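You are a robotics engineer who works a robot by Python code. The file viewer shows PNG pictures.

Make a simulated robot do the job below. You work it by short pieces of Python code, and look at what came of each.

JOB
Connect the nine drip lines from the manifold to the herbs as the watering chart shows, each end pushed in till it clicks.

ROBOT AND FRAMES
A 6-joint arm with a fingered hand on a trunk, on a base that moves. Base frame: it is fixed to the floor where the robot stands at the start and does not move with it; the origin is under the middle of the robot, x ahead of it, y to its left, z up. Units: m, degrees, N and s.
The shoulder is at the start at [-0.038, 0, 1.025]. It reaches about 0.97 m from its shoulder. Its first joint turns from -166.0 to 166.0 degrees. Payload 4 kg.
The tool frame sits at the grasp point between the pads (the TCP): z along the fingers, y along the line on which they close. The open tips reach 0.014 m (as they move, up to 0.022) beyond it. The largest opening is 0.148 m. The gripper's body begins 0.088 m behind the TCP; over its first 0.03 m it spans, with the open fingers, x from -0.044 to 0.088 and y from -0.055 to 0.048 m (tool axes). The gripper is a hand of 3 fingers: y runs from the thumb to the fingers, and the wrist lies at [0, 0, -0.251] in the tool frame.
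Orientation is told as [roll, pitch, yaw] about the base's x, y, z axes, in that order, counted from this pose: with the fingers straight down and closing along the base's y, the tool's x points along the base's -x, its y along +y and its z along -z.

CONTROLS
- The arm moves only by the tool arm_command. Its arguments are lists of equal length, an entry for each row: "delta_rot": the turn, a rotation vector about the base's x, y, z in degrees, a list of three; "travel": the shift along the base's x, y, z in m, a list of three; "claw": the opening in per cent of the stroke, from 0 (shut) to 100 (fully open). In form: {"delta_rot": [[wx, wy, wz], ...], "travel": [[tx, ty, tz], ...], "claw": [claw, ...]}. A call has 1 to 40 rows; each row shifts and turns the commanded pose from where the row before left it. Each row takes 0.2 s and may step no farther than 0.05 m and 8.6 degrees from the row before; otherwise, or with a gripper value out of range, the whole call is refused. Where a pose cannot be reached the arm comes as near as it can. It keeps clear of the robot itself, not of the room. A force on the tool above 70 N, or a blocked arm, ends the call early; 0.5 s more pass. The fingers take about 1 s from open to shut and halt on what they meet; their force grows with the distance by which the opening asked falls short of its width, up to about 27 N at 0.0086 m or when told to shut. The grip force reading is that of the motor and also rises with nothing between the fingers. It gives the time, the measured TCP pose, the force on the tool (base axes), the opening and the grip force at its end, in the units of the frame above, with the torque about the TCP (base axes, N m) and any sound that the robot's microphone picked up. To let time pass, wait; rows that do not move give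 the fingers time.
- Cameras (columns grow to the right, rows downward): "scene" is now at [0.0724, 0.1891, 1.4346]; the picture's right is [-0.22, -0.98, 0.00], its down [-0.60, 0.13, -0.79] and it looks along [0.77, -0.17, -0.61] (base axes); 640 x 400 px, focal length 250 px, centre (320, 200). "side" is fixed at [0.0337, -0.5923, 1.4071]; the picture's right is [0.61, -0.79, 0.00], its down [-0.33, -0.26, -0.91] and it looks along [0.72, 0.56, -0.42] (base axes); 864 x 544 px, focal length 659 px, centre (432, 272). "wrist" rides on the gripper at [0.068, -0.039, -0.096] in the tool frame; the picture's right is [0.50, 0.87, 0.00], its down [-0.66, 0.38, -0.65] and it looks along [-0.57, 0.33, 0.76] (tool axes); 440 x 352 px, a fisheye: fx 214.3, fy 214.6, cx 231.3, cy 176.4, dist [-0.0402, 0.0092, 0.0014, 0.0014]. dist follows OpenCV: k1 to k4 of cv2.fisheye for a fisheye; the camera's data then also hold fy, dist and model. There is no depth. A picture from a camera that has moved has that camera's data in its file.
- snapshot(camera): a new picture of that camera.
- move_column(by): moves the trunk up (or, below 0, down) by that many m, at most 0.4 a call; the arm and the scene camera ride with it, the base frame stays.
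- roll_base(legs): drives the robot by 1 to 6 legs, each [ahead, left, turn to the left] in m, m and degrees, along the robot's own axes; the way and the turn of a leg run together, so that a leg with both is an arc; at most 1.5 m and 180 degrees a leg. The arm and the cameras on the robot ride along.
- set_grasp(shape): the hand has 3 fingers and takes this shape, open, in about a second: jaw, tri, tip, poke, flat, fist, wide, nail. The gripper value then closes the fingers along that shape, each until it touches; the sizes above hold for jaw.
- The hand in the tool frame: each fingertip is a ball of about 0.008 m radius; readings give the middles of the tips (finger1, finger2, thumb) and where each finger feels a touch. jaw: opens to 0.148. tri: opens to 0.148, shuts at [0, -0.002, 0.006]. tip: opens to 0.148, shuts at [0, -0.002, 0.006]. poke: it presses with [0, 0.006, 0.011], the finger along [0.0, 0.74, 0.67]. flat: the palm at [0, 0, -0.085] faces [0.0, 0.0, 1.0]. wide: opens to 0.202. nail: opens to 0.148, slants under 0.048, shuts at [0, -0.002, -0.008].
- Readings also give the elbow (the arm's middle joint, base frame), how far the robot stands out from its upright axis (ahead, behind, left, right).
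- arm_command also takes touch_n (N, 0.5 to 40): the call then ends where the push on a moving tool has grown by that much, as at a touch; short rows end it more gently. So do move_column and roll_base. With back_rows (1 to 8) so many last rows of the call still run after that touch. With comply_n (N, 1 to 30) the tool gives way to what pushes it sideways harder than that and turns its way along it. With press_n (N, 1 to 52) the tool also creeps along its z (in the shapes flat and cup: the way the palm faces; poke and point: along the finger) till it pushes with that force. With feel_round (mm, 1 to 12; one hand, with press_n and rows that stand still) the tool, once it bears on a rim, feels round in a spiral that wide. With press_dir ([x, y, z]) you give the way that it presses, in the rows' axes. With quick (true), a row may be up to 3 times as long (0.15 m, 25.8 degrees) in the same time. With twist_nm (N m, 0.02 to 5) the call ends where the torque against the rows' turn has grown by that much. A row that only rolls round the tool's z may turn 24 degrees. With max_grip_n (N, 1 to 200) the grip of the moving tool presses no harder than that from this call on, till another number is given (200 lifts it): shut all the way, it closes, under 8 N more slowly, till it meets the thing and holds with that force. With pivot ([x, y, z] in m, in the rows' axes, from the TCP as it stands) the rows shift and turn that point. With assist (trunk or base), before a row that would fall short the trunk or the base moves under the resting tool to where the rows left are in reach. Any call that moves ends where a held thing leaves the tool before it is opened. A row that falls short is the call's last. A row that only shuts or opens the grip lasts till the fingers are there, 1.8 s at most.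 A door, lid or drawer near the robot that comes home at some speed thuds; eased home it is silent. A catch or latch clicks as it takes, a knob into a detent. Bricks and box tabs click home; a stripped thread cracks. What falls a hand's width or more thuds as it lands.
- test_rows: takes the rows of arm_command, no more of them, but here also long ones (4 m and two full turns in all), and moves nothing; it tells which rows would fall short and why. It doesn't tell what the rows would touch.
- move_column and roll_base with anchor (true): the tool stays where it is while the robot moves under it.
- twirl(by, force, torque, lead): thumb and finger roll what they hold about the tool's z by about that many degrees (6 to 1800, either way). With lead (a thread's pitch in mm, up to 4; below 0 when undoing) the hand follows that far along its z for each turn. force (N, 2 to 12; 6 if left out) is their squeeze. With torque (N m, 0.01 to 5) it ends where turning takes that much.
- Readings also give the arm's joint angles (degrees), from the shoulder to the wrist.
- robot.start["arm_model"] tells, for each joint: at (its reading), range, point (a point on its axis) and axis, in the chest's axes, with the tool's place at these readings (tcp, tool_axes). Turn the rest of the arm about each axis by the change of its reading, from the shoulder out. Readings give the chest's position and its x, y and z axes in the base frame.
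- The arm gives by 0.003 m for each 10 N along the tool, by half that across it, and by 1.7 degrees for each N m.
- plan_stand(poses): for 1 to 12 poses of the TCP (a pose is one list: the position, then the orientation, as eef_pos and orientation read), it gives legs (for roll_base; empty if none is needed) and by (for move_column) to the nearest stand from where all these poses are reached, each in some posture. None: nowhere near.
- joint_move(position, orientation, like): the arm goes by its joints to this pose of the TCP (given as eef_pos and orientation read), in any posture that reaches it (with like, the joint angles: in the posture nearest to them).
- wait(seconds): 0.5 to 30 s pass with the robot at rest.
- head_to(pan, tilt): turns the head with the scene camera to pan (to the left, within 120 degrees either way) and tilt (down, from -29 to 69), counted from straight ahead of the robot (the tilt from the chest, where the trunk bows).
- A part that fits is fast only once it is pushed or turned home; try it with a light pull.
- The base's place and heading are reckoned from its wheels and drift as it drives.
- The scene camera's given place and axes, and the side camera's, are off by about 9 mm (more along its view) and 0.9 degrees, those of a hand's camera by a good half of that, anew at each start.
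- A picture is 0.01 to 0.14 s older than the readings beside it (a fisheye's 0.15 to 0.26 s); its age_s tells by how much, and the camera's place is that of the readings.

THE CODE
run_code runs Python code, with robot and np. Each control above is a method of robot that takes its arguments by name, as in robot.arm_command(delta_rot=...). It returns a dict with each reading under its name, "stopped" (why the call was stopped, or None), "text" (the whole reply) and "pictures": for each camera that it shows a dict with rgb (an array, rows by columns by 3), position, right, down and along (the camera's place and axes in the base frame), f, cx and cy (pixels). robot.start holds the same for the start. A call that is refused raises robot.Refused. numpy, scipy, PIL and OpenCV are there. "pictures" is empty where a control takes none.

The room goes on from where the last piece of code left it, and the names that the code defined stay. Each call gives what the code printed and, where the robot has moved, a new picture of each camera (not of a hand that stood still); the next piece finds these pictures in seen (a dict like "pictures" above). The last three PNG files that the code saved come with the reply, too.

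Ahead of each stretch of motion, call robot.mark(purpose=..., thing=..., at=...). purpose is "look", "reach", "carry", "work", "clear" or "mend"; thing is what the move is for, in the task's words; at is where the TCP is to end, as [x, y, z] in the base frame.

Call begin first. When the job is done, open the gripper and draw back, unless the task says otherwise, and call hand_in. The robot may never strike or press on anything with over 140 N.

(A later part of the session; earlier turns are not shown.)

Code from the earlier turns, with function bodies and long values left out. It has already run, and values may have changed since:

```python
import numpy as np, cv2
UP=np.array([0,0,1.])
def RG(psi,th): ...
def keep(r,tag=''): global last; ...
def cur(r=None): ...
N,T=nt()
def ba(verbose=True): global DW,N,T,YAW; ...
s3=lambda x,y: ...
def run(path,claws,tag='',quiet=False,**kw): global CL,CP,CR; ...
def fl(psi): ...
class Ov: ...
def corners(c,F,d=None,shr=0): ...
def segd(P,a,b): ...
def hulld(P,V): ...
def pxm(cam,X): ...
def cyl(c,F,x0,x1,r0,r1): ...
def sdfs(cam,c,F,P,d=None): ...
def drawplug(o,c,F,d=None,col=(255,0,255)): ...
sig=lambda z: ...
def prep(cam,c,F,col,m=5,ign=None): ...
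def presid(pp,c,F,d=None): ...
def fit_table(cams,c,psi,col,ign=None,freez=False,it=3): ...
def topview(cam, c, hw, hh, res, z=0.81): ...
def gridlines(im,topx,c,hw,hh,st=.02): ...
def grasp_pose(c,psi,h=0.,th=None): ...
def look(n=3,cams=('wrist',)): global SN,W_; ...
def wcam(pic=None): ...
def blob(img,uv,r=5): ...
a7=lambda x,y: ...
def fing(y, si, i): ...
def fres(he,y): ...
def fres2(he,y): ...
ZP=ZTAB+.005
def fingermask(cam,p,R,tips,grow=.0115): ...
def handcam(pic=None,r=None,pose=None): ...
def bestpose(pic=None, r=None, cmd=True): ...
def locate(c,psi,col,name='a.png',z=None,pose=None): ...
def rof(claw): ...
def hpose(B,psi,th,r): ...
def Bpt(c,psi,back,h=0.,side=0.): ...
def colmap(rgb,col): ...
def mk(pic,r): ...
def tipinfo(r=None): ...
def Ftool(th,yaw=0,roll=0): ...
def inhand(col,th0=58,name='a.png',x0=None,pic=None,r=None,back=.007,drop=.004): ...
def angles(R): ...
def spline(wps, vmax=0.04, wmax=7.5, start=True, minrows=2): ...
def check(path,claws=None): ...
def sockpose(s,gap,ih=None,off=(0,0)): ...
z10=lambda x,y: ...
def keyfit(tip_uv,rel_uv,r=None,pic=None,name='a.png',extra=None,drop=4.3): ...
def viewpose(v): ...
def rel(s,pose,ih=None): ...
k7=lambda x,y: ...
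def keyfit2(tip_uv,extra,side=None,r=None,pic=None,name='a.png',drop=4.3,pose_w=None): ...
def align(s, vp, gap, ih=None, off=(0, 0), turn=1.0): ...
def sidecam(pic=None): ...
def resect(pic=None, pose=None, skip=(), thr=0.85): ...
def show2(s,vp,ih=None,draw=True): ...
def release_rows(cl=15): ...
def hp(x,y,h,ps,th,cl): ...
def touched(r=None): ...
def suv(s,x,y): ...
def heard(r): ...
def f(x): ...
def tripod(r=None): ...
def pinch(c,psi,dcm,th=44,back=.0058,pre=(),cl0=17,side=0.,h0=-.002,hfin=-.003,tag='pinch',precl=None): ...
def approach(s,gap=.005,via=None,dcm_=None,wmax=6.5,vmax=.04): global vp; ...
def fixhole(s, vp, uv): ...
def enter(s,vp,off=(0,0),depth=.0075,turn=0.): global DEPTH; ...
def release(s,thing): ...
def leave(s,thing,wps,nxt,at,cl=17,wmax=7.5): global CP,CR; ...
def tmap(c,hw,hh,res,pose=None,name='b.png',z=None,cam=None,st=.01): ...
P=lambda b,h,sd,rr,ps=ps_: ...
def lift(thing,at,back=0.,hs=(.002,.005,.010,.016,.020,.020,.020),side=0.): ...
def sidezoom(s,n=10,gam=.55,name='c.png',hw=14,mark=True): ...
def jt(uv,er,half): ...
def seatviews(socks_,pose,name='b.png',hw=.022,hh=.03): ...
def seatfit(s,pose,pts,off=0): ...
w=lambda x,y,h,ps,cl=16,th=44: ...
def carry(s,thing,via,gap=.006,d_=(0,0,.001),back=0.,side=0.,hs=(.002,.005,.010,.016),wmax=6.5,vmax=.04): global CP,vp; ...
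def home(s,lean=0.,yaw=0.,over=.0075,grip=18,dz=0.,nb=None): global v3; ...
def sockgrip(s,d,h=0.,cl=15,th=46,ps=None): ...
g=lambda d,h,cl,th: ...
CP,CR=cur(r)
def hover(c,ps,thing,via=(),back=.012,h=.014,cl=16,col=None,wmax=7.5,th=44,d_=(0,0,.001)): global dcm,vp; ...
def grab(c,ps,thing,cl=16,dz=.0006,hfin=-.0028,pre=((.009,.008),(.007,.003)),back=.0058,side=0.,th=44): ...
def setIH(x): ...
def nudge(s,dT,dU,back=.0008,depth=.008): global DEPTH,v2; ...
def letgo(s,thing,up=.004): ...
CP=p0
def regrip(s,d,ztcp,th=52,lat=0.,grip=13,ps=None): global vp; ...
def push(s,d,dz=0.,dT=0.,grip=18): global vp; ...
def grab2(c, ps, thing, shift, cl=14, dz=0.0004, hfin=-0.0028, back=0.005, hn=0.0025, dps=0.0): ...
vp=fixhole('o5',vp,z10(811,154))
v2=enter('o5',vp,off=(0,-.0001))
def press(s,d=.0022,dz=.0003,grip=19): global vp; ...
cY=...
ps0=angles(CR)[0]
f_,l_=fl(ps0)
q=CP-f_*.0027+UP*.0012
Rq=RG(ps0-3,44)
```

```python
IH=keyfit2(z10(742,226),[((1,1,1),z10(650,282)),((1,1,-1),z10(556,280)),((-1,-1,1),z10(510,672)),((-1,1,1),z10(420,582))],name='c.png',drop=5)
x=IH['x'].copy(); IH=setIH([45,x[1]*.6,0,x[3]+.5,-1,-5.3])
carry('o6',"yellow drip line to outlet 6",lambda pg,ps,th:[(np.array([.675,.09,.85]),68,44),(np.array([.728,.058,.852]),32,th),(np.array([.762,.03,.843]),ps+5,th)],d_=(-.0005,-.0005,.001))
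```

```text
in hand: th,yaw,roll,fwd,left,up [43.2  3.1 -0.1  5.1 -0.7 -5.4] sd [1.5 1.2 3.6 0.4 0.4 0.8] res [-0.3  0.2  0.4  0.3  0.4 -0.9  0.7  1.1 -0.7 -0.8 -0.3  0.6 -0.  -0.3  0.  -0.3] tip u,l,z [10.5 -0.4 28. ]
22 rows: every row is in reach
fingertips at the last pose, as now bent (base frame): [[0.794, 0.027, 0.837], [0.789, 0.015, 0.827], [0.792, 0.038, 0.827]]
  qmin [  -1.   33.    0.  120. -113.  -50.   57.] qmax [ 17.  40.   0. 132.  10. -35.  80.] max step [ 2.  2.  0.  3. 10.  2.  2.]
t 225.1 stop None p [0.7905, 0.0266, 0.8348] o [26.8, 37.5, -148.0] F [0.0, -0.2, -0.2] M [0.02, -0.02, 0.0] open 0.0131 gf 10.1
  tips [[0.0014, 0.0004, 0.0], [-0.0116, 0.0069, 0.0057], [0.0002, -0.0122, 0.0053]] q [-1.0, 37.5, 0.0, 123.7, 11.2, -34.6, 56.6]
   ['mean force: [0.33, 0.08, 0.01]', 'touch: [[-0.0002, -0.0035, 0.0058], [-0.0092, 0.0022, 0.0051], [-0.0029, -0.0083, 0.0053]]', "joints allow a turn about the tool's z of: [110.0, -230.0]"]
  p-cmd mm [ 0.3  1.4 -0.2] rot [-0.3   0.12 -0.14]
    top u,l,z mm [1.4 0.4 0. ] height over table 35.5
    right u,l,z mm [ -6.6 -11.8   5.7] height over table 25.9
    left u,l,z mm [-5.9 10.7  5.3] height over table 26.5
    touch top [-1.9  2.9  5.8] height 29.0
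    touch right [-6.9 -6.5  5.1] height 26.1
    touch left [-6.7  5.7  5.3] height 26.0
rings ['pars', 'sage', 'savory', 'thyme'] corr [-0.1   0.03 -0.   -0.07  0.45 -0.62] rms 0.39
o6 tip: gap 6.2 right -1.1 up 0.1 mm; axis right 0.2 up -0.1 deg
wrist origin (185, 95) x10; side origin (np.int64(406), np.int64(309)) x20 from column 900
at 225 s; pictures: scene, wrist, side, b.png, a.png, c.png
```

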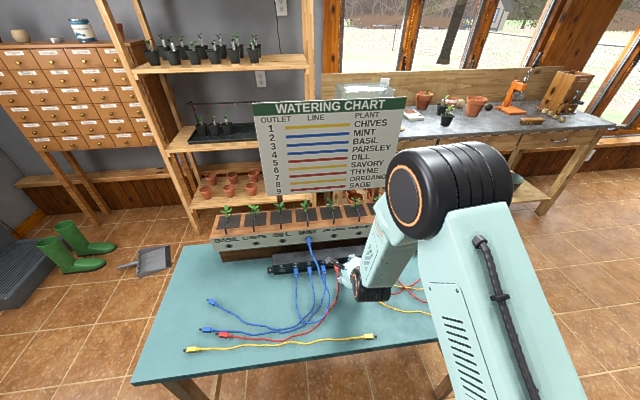

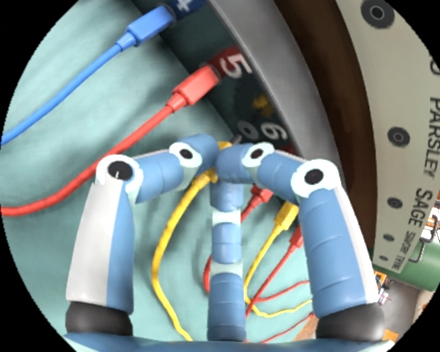

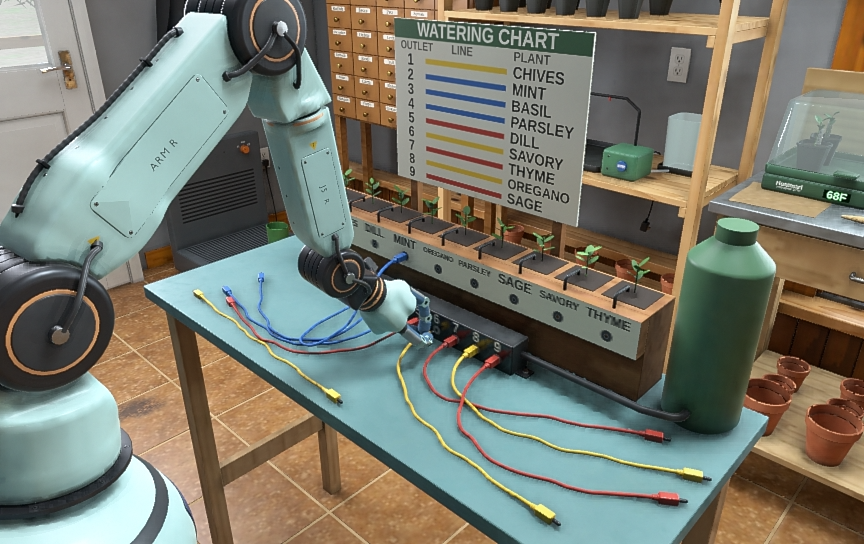

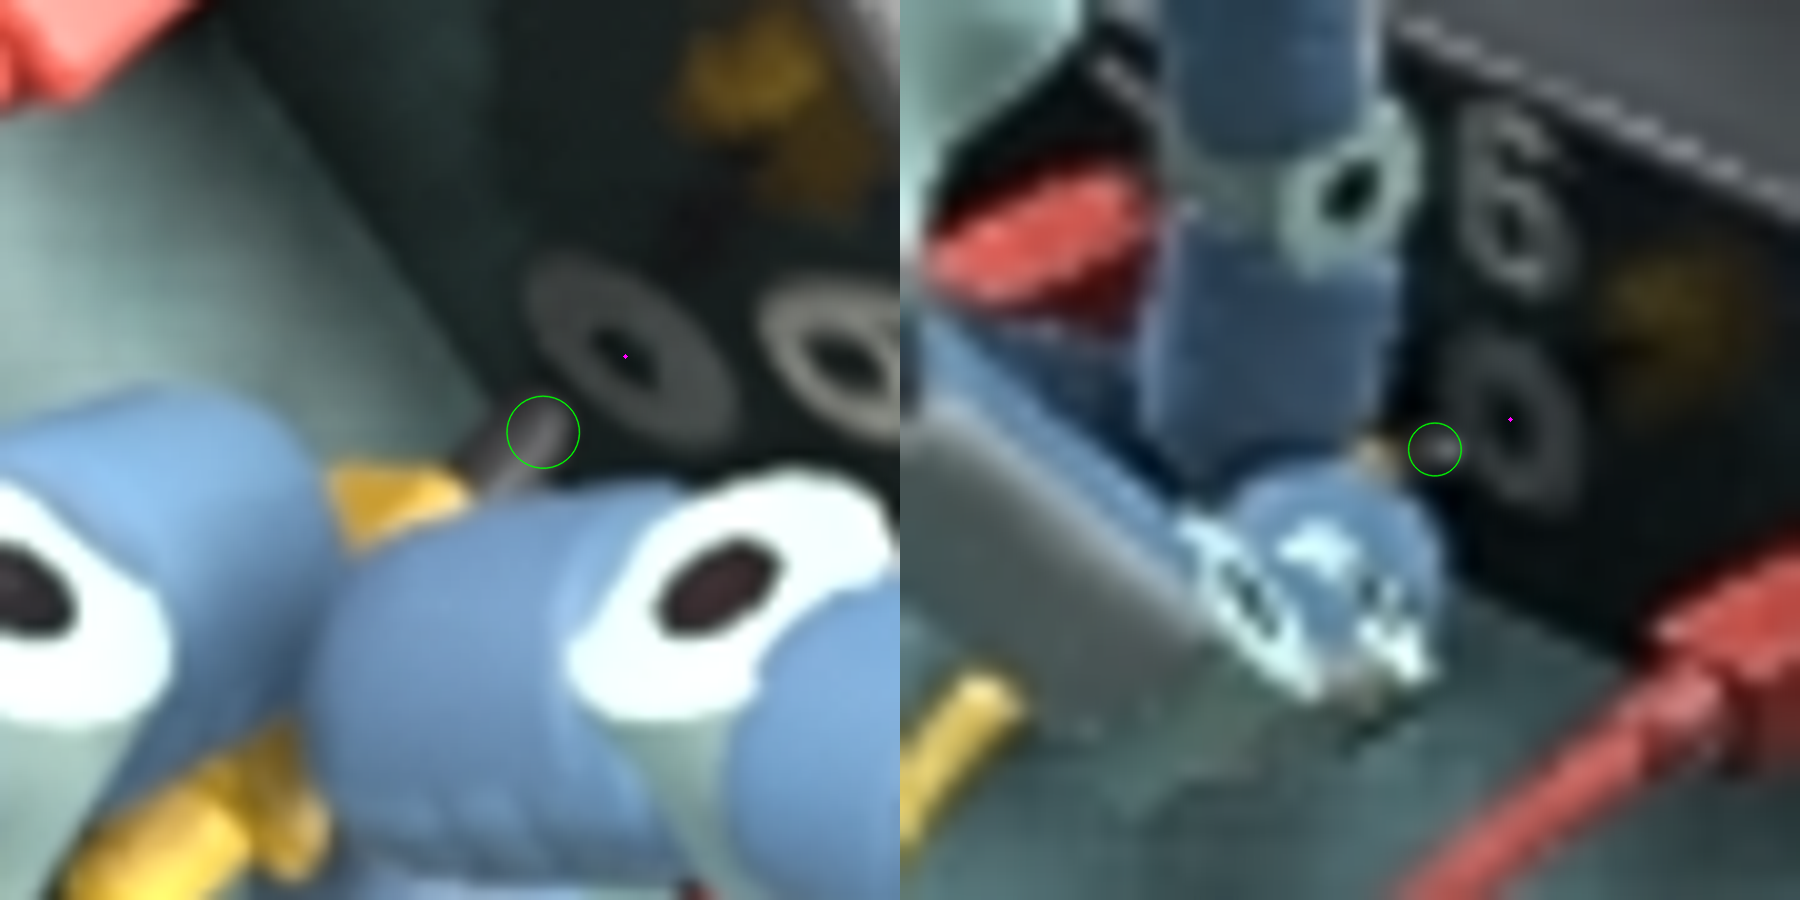

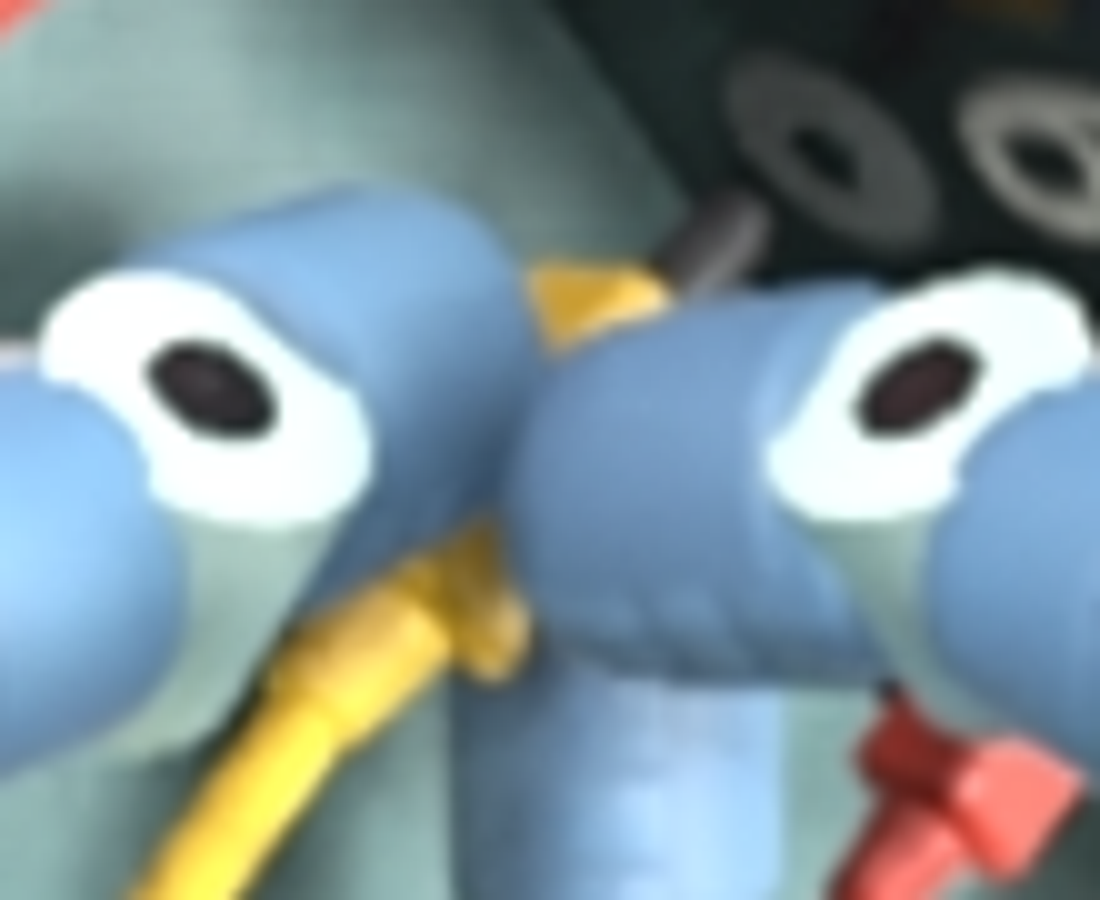

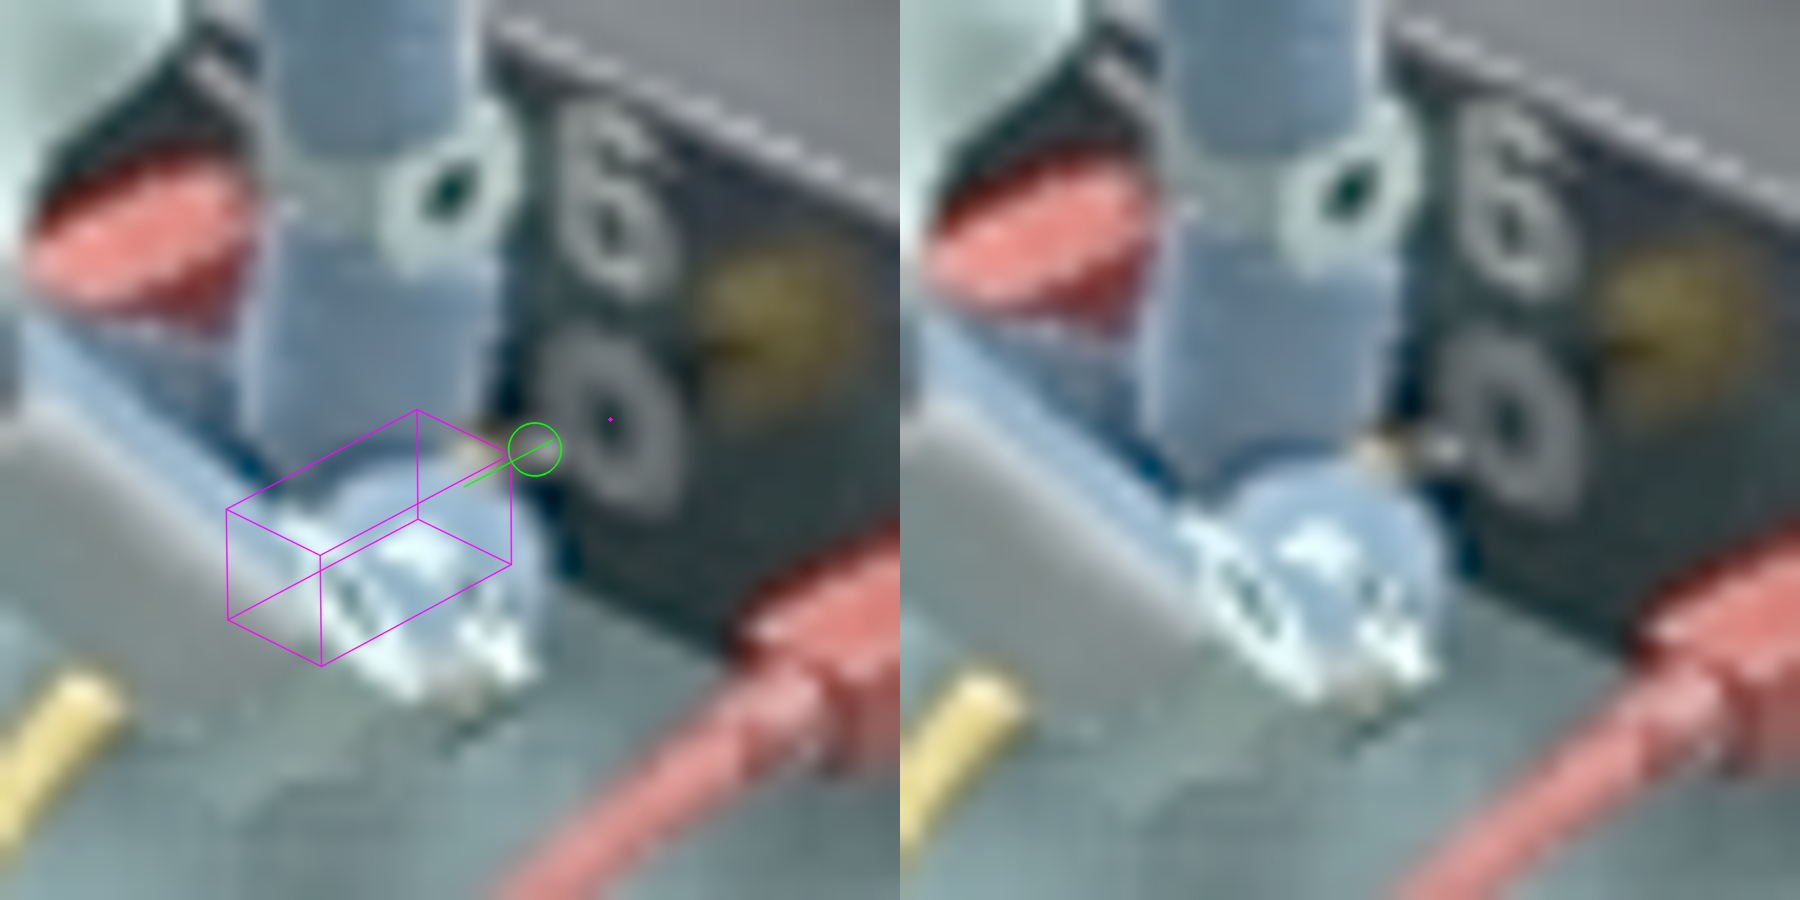

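```python
def plug(s,thing,off=(0,0),nb=None,lean=None,yaw=None,dz=None,over=.0088,grip=18):
    global v2
    robot.mark(purpose="work",thing=thing,at=[float(v) for v in DW[s]+N*.0112-vp[1]@IH['tip']])
    v2=enter(s,vp,off=off)
    if DEPTH<.0033: print('NOT IN'); return False
    a=v2[1]@IH['F'][:,0]; tips=np.array(last['fingertips']); hB=(v2[0]+v2[1]@((tips[1]+tips[2])/2))[2]-DW[s][2]
    ar,au=np.degrees(np.arcsin(a@T)),np.degrees(np.arcsin(a@UP))
    lean=float(np.clip(1.0-au*.7,0,4)) if lean is None else lean; yaw=float(ar*.7) if yaw is None else yaw
    dz_=float(np.clip(.0052-(hB-.022*np.radians(lean)),-.0012,.0035)) if dz is None else dz
    print('tips over axis %.1f mm; lean %.1f yaw %.1f dz %.1f'%(hB*1000,lean,yaw,dz_*1000))
    return home(s,lean=lean,yaw=yaw,dz=dz_,over=over,grip=grip,nb=nb)
vp=fixhole('o6',vp,z10(825,159))
IH=keyfit2(z10(735,226),[((1,1,1),z10(640,278)),((1,1,-1),z10(545,275)),((-1,-1,1),z10(492,672)),((-1,1,1),z10(405,580))],side=suv('o6',1438,448),pose_w=vp,drop=5.3,name='c.png')
rel('o6',vp)
h=plug('o6',"yellow drip line into outlet 6",nb=['o5'])
```

```text
hole shift mm [0.13 0.1  0.01]
in hand: th,yaw,roll,fwd,left,up [42.7  2.2 -0.6  4.5 -0.9 -6. ] sd [1.4 1.1 3.5 0.3 0.4 0.7] res [-0.4  0.4 -1.4 -0.1  0.4  0.4  0.7 -0.6  1.   0.4 -0.6 -1.5 -0.4  0.4 -0.1 -0.4 -0.6 -0.5] tip u,l,z [ 9.9 -0.5 28.5]
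o6 tip: gap 6.4 right -2.0 up 0.1 mm; axis right -0.2 up 2.2 deg
t 227.1 stop stopped in row 6: the force on the tool changed by as much as was asked; the commanded pose now lies on the row's line, as far along as the tool got p [0.8024, 0.0227, 0.8341] o [26.7, 37.6, -148.0] F [0.2, 0.4, 0.5] M [0.01, -0.01, 0.0] open 0.0139 gf 9.7
  tips [[0.0026, 0.0006, -0.0005], [-0.0116, 0.0069, 0.0057], [0.0002, -0.0122, 0.0053]] q [-0.6, 38.0, 0.0, 121.8, 10.9, -33.2, 56.4]
   ['touch: [[-0.0002, -0.0038, 0.0065], [-0.0083, 0.0024, 0.0043], [-0.0028, -0.0079, 0.0048]]', "joints allow a turn about the tool's z of: [110.0, -230.0]", "stopped in row 6: the force on the tool changed by as much as was asked; the commanded pose now lies on the row's line, as far along as the tool got"]
  p-cmd mm [-1.4  0.8 -0.8] rot [-0.18  0.08 -0.08]
    top u,l,z mm [ 2.6  0.8 -0.5] height over table 36.0
    right u,l,z mm [ -6.6 -11.8   5.7] height over table 25.1
    left u,l,z mm [-5.9 10.7  5.3] height over table 25.8
    touch top [-2.1  3.2  6.5] height 27.7
    touch right [-6.  -6.2  4.3] height 26.5
    touch left [-6.4  5.4  4.8] height 25.9
rings ['pars', 'sage', 'savory', 'thyme'] corr [-0.16  0.01  0.01 -0.07  0.17 -0.01] rms 0.35
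o6 tip: gap -4.6 right -0.1 up 0.9 mm; axis right -0.3 up 2.3 deg
tips over axis 5.7 mm; lean 0.0 yaw -0.2 dz -0.5
t 228.4 stop None p [0.8098, 0.0237, 0.8351] o [26.6, 37.3, -148.0] F [-16.3, 0.0, 5.8] M [-0.03, -0.02, 0.01] open 0.0138 gf 18.1
  tips [[-0.0011, -0.0011, -0.0028], [-0.0112, 0.0051, 0.0046], [0.0002, -0.0122, 0.0053]] q [-0.4, 38.5, 0.0, 119.7, 11.4, -31.4, 55.8]
   ['touch: [[-0.0023, -0.0039, 0.0057], [-0.0109, 0.0013, 0.0047], [-0.0017, -0.0078, 0.0049]]', "joints allow a turn about the tool's z of: [110.0, -220.0]", 'heard: snap']
  p-cmd mm [-8.   2.4  1.5] rot [-0.09  0.3   0.26]
    top u,l,z mm [-1.5  0.4 -2.8] height over table 35.7
    right u,l,z mm [ -7.1 -10.    4.6] height over table 26.6
    left u,l,z mm [-5.9 10.7  5.3] height over table 26.8
    touch top [-3.9  2.2  5.7] height 28.0
    touch right [-8.8 -6.6  4.7] height 25.3
    touch left [-5.4  5.9  4.9] height 27.5
HEARD snap
rings ['pars', 'sage', 'savory', 'thyme'] corr [-0.11  0.03 -0.   -0.08  0.2  -0.66] rms 0.35
o6 tip: gap -12.7 right -0.5 up 1.0 mm; axis right -0.3 up 2.0 deg
at 228 s; pictures: scene, wrist, side, c.png, a.png, b.png
```

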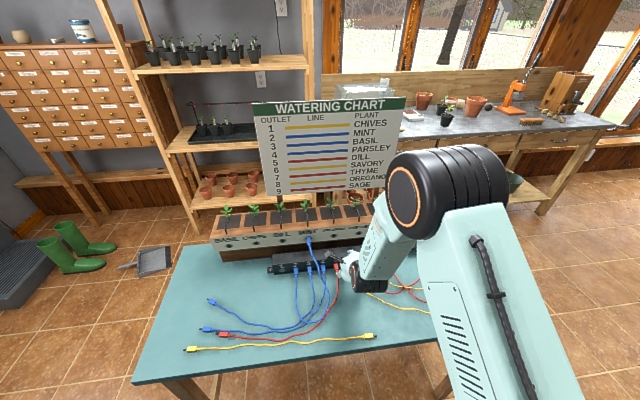

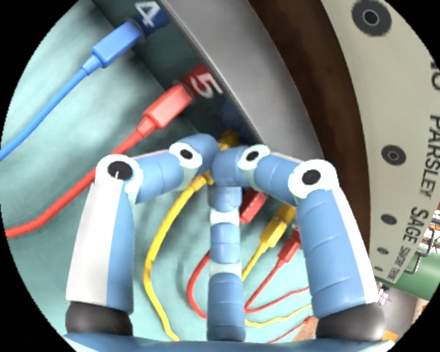

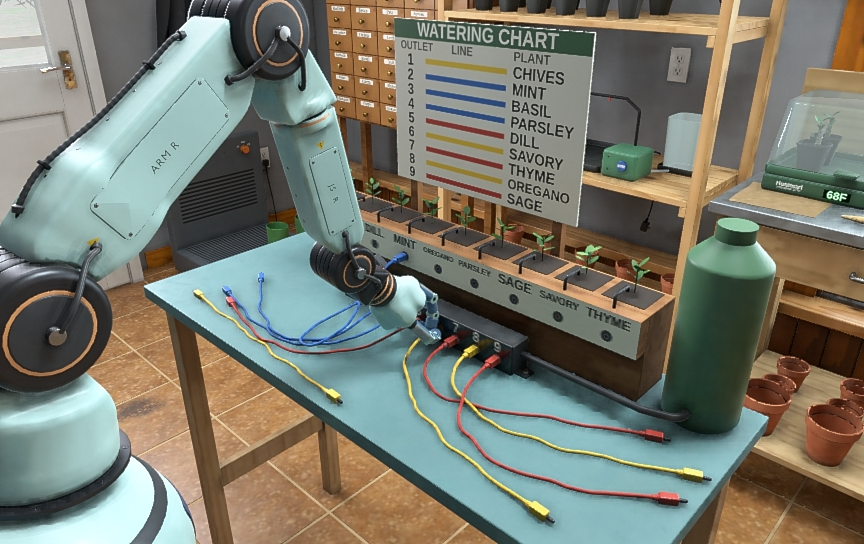

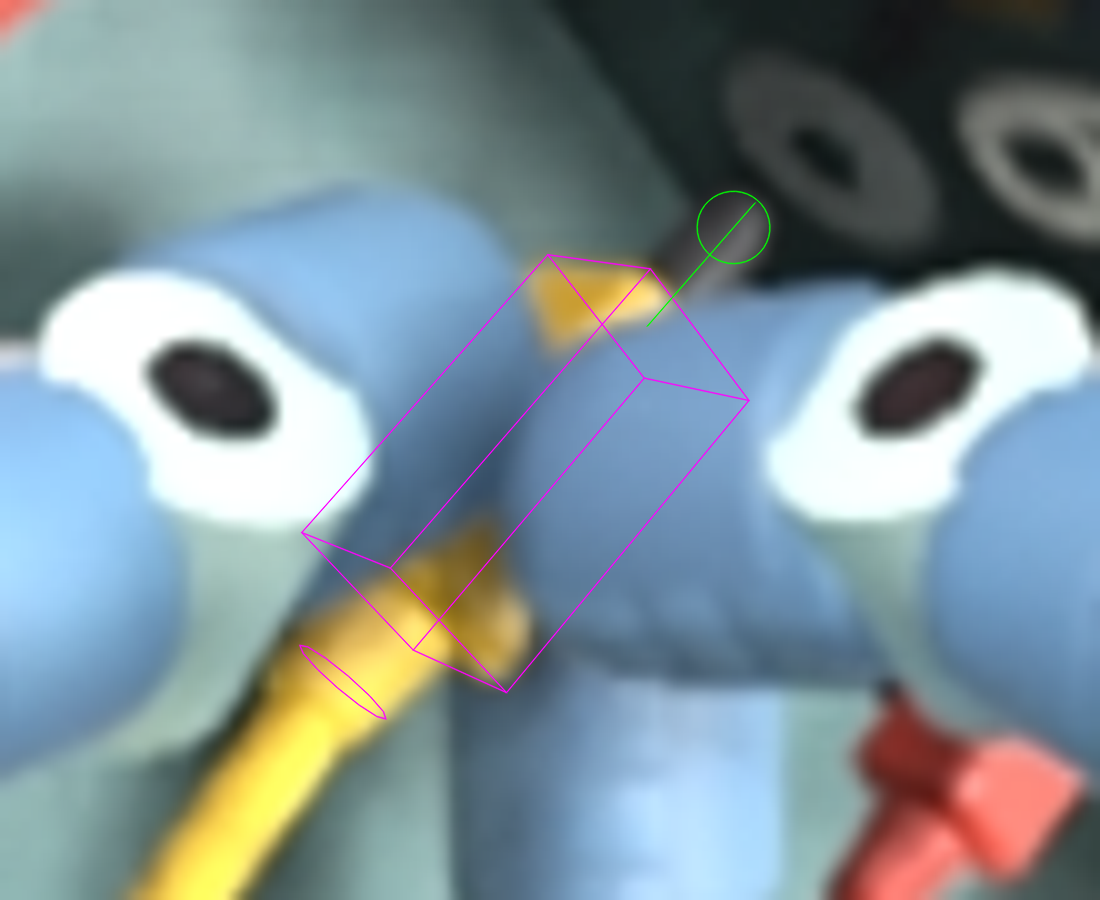

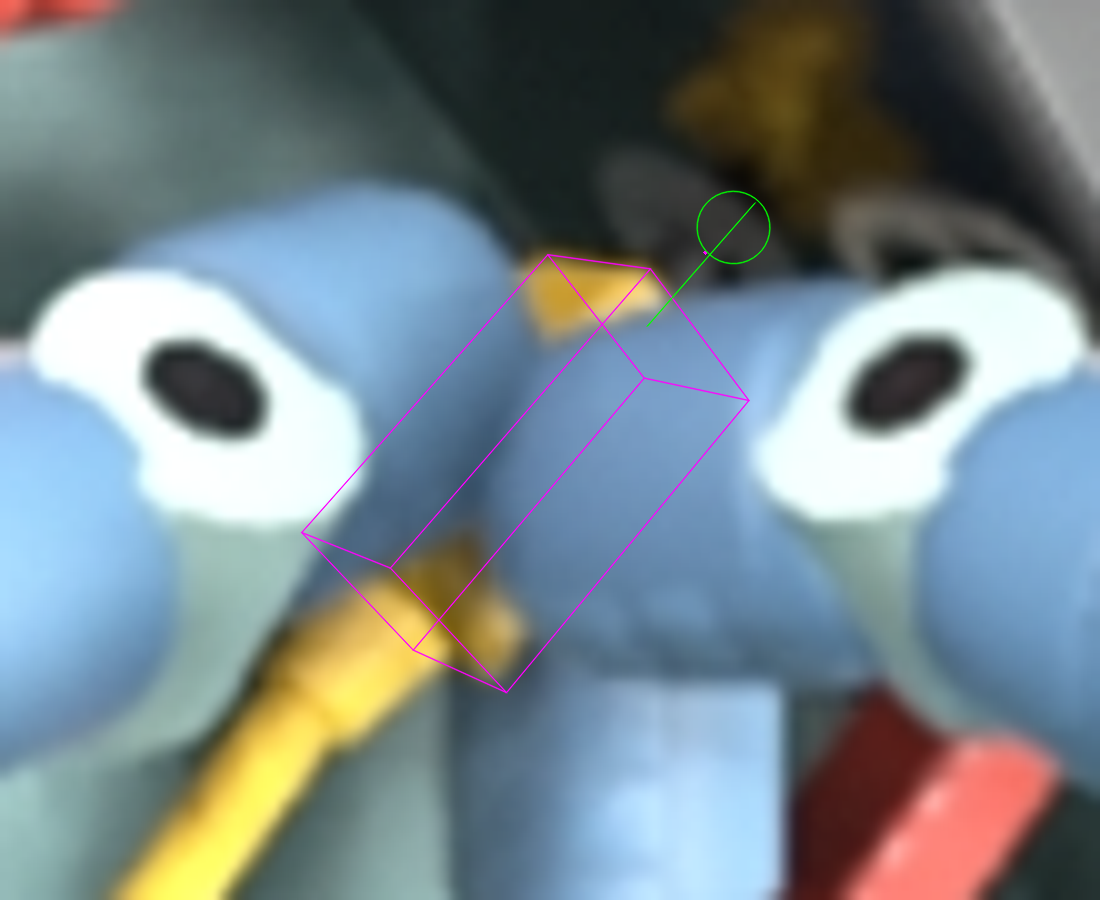

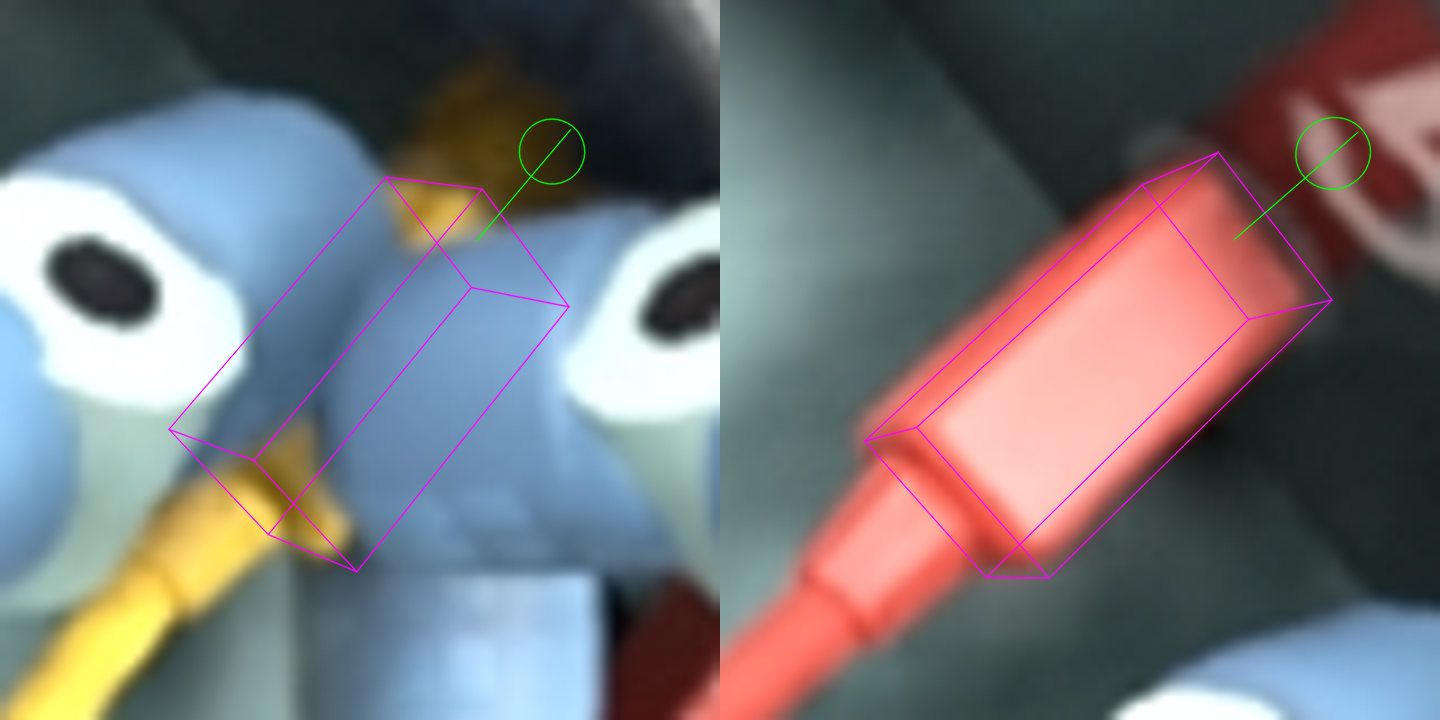

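```python
look(8,('side',))
tmap((.70,-.25),.28,.19,.00036,cam=sidecam(),name='b.png',st=.02)
```

```text
at 228 s; pictures: b.png
```

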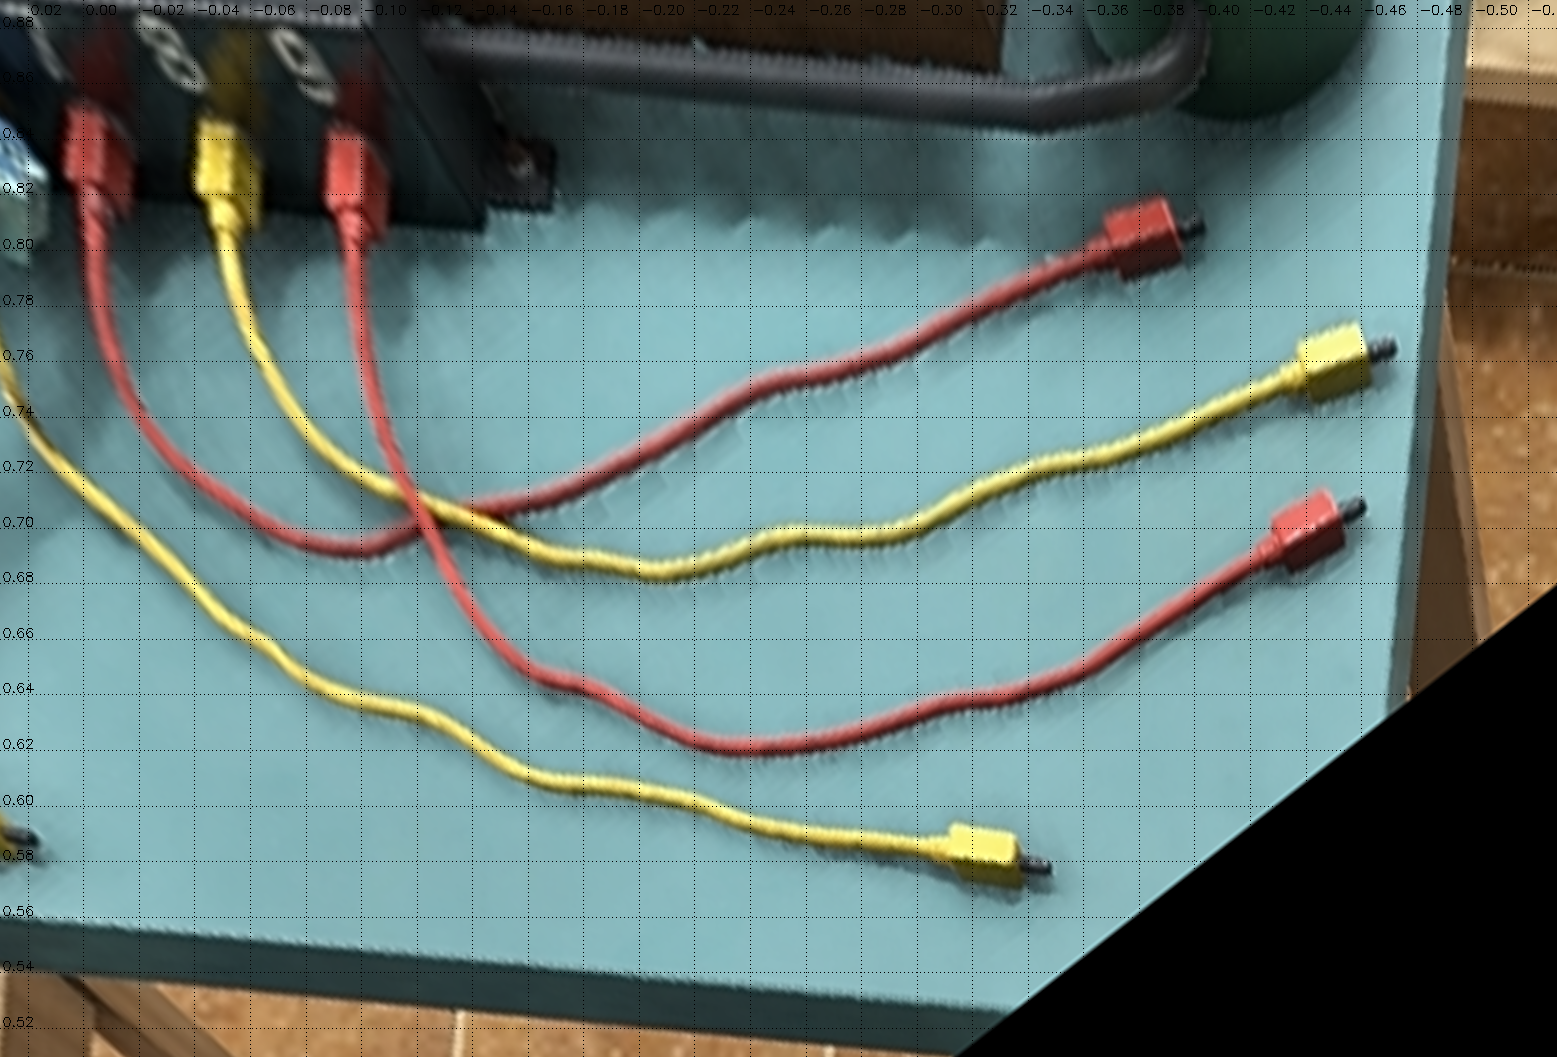

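```python
letgo('o6',"yellow drip line")
cR,psR=hover(np.array([.696,-.441,ZP]),-62,"red drip line end",via=[(CP+T*.04-N*.025+UP*.018,-10,45),(np.array([.705,-.25,.868]),-40,44)],col='R',cl=16)
```

```text
released None [-1.0, 0.7, -0.1] False
15 rows: every row is in reach
fingertips at the last pose, as now bent (base frame): [[0.694, -0.436, 0.841], [0.676, -0.435, 0.826], [0.704, -0.421, 0.827]]
  qmin [  0.  31.   0. 102.   5. -35.  43.] qmax [ 39.  46.   0. 132.  40. -19.  62.] max step [4. 3. 0. 5. 6. 2. 4.]
t 233.3 stop None p [0.6913, -0.4304, 0.8365] o [25.6, 36.8, 156.7] F [-0.5, 0.3, -0.6] M [-0.01, 0.01, 0.02] open 0.0226 gf 0.1
  tips [[0.0177, 0.0099, 0.0057], [-0.0177, 0.0096, 0.0065], [0.0006, -0.0199, 0.0056]] q [39.0, 45.6, 0.0, 102.2, 40.1, -19.0, 42.4]
   ['mean force: [-0.32, 0.1, -0.32]', "joints allow a turn about the tool's z of: [130.0, -210.0]"]
  p-cmd mm [-0.5  2.6  0.4] rot [0.2  0.11 0.05]
rings [] corr [0. 0. 0. 0. 0. 0.] rms 0.0
plug [ 0.6976 -0.4437  0.8053] -61.0 err 0.07 cmd-pose mm [ 0.4 -1.5 -0.5]
at 233 s; pictures: scene, wrist, side, a.png, b.png
```

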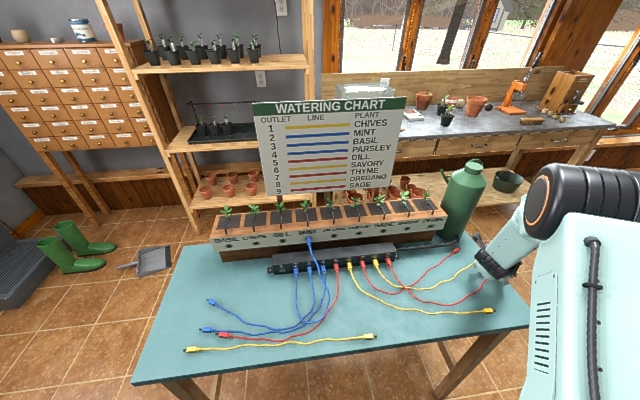

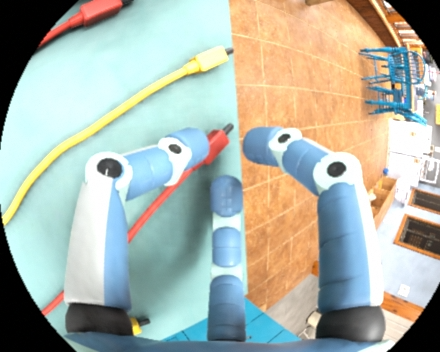

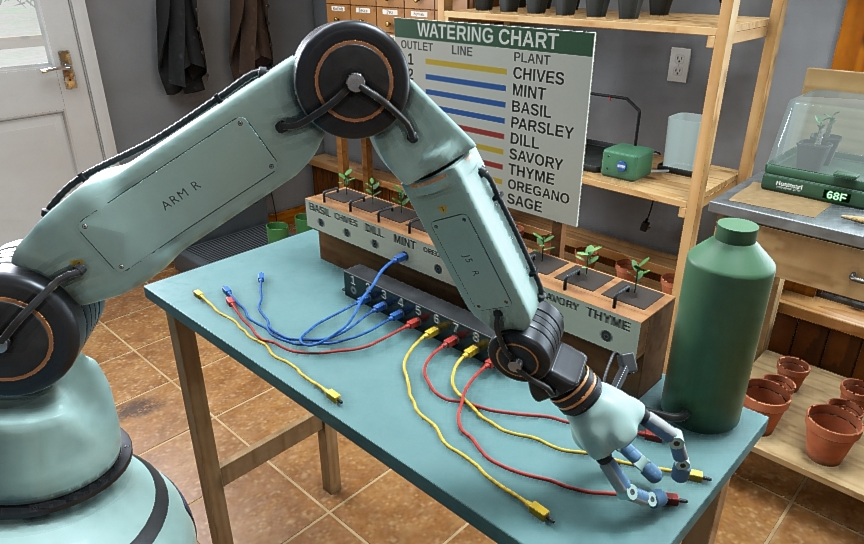

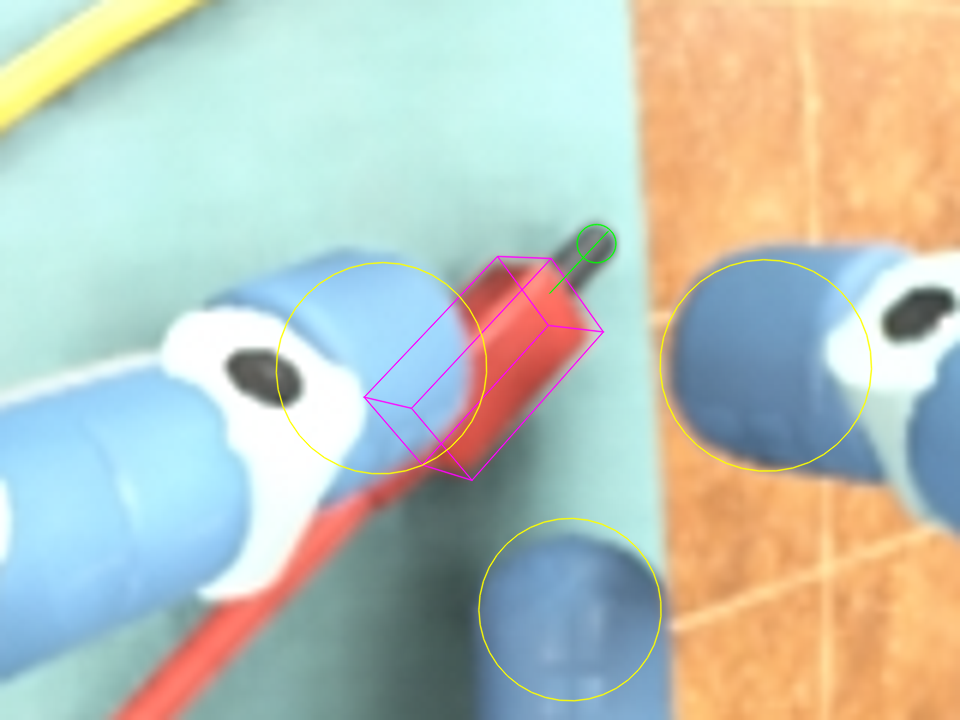

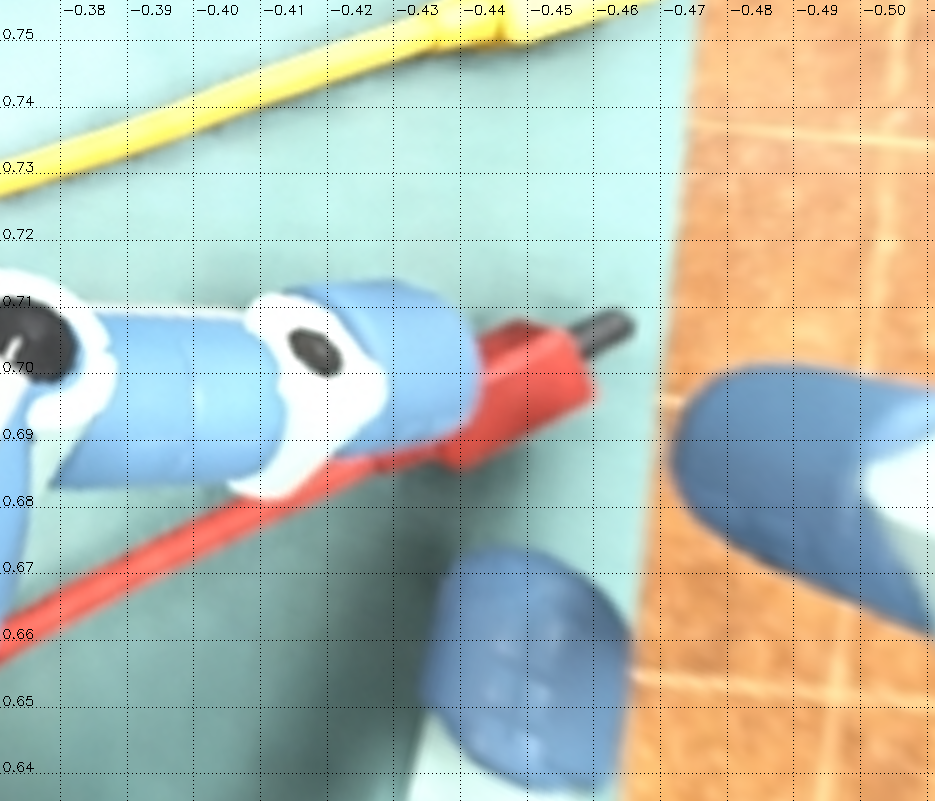

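```python
ok=grab(cR,psR,"red drip line end",dz=.0011,back=.0056)
```

```text
t 236.4 stop None p [0.6969, -0.4398, 0.8203] o [25.7, 36.7, 157.7] F [0.1, -0.2, 0.2] M [0.03, 0.03, 0.03] open 0.0148 gf 8.0
  tips [[0.0039, 0.0023, 0.0008], [-0.0113, 0.0075, 0.0047], [-0.0005, -0.0137, 0.0051]] q [39.5, 48.6, 0.0, 99.6, 36.5, -19.1, 44.9]
   ['mean force: [0.45, 0.41, 0.03]', 'touch: [[-0.0009, 0.0043, 0.009], [-0.0089, 0.0031, 0.004], [-0.0028, -0.0077, 0.0051]]', "joints allow a turn about the tool's z of: [130.0, -220.0]"]
  p-cmd mm [0.8 1.9 2.6] rot [ 0.16  0.24 -0.01]
    top u,l,z mm [ 4.5 -0.   0.8] height over table 22.6
    right u,l,z mm [ -6.  -12.1   4.7] height over table 12.5
    left u,l,z mm [-7.3 11.6  5.1] height over table 11.3
    touch top [ 1.4 -4.2  9. ] height 14.5
    touch right [-6.2 -7.1  4. ] height 12.9
    touch left [-6.3  5.3  5.1] height 12.0
gf 9.9 F [0.2, 0.1, 1.1] open 0.0141
    top u,l,z mm [ 3.2 -0.6  0.6] height over table 21.9
    right u,l,z mm [ -5.8 -11.3   4.2] height over table 13.1
    left u,l,z mm [-7.3 11.6  5.1] height over table 11.4
    touch top [-0.1 -1.8  9.3] height 13.3
    touch right [-5.5 -7.1  4.4] height 13.1
    touch left [-6.5  5.3  4.3] height 12.5
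True
at 237 s; pictures: scene, wrist, side, a.png
```

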